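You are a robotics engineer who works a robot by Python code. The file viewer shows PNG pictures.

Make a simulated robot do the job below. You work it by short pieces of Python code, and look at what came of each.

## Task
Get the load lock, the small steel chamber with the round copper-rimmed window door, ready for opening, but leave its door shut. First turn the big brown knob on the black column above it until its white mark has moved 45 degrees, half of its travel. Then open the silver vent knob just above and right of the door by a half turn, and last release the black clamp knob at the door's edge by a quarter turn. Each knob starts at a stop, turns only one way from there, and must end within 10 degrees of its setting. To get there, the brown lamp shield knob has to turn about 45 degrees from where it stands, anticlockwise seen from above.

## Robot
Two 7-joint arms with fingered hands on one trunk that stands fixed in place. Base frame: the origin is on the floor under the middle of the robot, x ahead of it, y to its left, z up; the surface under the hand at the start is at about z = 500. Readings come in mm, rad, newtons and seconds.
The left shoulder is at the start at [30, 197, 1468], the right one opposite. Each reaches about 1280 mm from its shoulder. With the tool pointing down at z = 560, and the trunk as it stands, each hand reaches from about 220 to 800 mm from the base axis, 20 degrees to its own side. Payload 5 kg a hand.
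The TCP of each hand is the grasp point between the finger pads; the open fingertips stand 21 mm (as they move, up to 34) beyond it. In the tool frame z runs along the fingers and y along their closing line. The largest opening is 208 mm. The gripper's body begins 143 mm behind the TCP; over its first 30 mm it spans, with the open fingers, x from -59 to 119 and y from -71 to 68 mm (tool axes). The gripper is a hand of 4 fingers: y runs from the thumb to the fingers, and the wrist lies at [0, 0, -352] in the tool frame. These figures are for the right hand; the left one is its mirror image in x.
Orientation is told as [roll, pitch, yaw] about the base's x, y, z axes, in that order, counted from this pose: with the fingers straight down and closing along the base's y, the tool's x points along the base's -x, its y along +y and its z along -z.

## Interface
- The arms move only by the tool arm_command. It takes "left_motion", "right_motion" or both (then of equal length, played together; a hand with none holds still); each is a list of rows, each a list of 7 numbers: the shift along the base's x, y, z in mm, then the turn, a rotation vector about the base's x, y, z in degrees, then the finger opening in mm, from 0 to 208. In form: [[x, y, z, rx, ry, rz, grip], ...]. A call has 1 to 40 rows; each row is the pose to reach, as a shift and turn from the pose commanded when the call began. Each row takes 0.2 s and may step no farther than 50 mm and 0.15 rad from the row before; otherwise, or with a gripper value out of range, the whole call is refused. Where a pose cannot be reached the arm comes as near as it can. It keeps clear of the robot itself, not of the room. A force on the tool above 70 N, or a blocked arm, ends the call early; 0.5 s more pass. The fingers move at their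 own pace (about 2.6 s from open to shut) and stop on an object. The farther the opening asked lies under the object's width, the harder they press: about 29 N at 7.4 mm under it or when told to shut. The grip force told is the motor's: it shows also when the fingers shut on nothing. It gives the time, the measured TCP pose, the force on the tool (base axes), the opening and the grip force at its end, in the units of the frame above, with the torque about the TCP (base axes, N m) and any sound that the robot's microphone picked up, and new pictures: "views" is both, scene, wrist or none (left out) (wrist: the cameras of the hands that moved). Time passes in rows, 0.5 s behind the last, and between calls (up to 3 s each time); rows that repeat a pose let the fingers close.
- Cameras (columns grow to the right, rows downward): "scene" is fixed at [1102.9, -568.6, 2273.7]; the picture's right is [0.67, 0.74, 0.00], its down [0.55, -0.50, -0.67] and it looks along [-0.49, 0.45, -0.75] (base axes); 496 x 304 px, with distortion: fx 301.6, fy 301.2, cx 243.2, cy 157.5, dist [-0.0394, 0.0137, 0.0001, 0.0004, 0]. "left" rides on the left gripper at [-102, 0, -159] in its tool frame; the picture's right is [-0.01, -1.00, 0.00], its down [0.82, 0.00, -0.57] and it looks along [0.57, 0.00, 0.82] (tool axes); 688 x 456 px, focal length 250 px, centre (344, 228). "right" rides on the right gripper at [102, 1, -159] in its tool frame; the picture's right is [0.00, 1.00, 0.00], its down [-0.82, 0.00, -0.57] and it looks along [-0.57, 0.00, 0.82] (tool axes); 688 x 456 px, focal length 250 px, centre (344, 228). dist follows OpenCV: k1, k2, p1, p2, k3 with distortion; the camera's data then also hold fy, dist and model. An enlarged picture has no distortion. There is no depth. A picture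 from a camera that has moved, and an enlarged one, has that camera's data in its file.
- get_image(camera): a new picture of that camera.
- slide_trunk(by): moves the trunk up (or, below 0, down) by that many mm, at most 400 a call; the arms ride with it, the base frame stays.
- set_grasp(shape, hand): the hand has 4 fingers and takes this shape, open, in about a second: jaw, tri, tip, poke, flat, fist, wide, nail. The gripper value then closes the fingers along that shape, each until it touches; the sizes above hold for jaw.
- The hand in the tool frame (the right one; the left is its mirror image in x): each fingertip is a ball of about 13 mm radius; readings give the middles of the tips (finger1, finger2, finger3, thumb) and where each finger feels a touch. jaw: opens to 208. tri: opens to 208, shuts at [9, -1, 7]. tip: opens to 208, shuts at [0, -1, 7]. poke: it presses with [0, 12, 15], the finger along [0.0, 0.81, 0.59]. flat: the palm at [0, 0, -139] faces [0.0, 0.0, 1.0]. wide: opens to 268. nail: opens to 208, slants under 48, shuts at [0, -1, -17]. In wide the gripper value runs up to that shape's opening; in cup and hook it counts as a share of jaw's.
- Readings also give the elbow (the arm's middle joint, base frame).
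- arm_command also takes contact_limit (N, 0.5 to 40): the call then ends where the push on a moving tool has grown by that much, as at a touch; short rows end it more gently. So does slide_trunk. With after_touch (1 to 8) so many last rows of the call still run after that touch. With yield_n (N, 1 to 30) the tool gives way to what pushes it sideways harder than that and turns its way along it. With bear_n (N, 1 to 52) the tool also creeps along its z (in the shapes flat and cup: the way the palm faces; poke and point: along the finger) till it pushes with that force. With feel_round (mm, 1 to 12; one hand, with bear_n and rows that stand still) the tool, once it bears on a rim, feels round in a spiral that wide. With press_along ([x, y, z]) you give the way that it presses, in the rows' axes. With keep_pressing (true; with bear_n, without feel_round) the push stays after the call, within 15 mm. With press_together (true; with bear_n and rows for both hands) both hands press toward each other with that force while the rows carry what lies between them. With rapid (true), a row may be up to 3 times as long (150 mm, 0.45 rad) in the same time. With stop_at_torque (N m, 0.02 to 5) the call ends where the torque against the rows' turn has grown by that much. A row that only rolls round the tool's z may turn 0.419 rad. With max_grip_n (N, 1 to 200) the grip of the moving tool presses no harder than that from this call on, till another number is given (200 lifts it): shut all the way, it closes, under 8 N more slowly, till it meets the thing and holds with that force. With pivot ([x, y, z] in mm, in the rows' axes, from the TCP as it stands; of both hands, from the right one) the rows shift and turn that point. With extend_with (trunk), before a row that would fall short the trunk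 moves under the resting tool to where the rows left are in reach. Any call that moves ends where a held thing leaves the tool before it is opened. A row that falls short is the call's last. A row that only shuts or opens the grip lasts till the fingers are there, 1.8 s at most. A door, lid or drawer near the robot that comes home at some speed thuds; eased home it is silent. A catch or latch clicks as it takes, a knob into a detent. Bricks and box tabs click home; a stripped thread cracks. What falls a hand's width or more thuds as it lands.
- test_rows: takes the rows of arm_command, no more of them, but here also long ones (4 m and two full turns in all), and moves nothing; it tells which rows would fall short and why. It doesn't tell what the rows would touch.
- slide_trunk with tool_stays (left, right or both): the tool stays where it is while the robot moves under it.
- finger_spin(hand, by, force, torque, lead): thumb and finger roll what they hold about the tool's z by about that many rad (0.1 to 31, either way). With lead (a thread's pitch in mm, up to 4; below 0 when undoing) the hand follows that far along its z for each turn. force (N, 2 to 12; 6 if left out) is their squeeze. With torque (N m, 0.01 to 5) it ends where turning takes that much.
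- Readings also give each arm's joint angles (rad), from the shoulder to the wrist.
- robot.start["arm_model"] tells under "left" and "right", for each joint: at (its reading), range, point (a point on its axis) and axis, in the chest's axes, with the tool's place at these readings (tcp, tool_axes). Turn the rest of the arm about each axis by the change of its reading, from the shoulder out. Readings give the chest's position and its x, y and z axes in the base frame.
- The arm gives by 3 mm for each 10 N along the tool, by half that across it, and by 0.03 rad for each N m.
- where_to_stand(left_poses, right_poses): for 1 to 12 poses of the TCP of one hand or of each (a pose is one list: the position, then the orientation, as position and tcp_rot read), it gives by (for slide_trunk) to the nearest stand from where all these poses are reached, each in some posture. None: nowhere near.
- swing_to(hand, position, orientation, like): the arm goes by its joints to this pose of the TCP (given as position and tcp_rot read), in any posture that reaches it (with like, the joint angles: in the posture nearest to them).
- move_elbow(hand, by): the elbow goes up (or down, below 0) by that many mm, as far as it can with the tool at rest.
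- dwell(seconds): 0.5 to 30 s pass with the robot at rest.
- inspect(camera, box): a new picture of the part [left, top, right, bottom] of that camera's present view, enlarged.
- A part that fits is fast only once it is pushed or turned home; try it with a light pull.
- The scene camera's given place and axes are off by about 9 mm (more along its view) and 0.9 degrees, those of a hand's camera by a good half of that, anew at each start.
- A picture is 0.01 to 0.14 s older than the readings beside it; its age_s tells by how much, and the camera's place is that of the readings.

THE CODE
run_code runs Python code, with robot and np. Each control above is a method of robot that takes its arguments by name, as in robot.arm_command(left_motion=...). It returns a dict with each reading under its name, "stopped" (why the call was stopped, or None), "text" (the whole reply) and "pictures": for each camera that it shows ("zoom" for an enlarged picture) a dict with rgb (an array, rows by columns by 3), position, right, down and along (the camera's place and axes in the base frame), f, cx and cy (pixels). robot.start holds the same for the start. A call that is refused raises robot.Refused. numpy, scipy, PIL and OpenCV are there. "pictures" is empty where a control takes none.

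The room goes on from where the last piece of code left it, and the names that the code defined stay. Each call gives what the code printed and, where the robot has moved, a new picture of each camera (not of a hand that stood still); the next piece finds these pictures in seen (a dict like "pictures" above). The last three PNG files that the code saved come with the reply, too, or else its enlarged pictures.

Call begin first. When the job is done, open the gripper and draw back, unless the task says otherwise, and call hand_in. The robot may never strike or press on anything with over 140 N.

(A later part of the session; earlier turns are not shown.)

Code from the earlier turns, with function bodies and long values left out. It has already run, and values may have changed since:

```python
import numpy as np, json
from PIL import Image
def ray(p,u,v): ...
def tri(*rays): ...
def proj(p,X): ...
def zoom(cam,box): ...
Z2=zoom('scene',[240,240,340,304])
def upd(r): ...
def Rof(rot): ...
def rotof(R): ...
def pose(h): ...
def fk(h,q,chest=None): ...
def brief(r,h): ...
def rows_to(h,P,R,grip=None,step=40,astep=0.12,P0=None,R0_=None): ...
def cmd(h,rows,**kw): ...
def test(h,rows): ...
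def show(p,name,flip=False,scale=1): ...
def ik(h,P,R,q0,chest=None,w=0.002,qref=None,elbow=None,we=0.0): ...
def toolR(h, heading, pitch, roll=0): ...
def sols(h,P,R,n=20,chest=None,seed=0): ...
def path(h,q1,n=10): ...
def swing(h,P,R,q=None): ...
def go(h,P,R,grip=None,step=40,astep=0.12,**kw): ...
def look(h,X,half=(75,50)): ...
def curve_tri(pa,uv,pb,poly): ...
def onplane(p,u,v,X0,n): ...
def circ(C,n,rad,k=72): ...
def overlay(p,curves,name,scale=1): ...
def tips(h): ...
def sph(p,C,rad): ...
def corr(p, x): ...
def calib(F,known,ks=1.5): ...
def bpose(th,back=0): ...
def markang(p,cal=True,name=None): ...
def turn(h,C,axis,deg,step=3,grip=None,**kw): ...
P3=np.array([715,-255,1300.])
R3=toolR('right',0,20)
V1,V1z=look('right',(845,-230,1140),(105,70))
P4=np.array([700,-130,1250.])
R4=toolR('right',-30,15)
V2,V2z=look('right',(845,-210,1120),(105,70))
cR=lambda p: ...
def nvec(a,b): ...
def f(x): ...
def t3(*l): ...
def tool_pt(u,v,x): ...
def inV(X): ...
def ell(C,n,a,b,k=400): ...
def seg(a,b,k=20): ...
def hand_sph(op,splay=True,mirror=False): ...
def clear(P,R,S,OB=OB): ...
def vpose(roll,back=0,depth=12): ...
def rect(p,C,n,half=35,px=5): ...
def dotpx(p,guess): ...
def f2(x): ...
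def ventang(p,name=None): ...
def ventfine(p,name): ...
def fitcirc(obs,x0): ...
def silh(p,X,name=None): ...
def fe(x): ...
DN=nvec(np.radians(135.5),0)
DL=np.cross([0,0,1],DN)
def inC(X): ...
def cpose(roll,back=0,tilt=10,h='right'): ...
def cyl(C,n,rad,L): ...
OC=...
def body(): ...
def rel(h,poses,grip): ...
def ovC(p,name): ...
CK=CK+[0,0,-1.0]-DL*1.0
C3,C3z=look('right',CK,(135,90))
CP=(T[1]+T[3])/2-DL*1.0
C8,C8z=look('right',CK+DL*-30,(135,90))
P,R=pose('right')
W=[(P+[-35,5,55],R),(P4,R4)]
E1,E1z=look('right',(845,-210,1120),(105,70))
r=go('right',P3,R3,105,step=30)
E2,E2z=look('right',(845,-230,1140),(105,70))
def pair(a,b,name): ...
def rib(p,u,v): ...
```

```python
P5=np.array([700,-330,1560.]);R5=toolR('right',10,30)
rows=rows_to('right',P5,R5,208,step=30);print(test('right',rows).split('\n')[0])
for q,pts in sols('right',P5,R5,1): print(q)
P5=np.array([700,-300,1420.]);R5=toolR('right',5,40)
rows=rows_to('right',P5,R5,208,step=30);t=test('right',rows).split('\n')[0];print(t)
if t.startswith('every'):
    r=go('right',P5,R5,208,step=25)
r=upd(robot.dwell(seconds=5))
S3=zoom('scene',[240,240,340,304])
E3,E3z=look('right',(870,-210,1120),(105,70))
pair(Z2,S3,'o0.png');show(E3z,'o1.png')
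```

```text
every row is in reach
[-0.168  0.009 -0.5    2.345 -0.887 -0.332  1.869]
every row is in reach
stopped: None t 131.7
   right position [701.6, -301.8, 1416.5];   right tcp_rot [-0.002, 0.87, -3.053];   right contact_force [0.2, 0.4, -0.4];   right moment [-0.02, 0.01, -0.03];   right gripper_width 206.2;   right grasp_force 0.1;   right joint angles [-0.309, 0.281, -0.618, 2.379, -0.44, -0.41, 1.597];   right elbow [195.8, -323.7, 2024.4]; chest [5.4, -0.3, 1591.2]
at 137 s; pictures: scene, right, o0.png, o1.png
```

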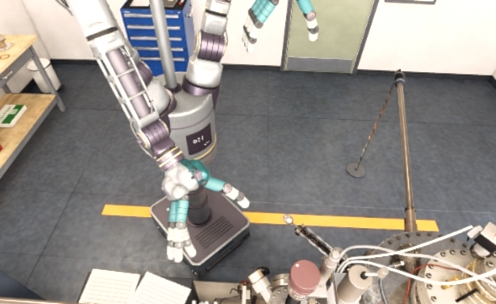

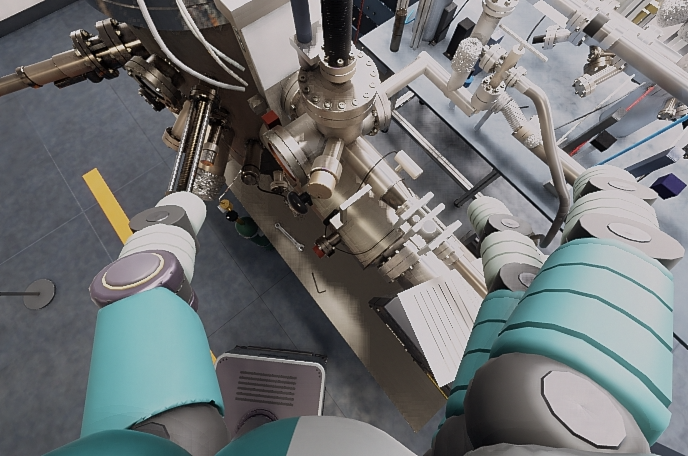

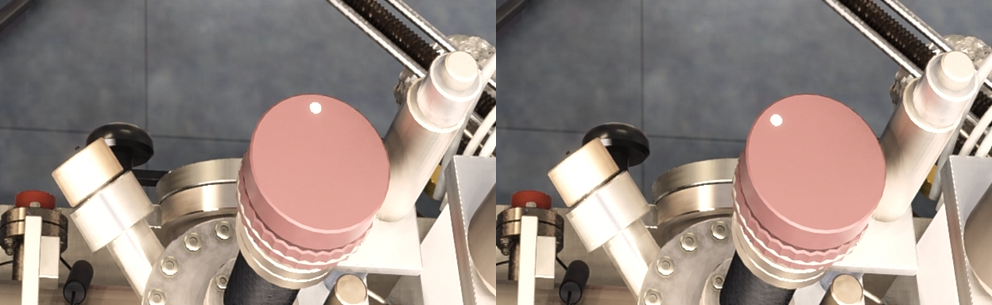

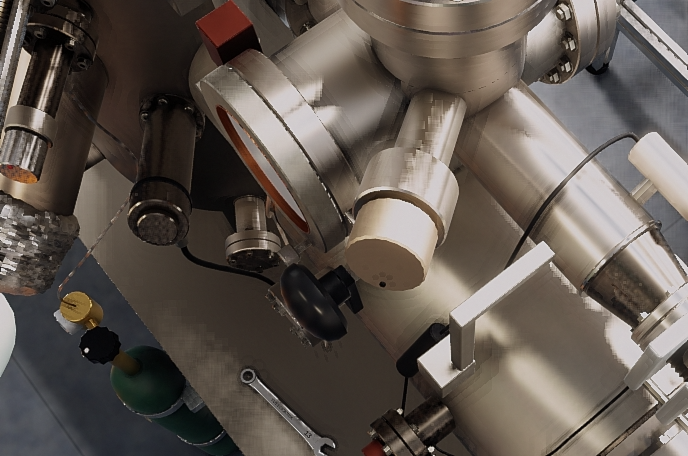

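Request:
hand_in()

```text
Handed in.
```

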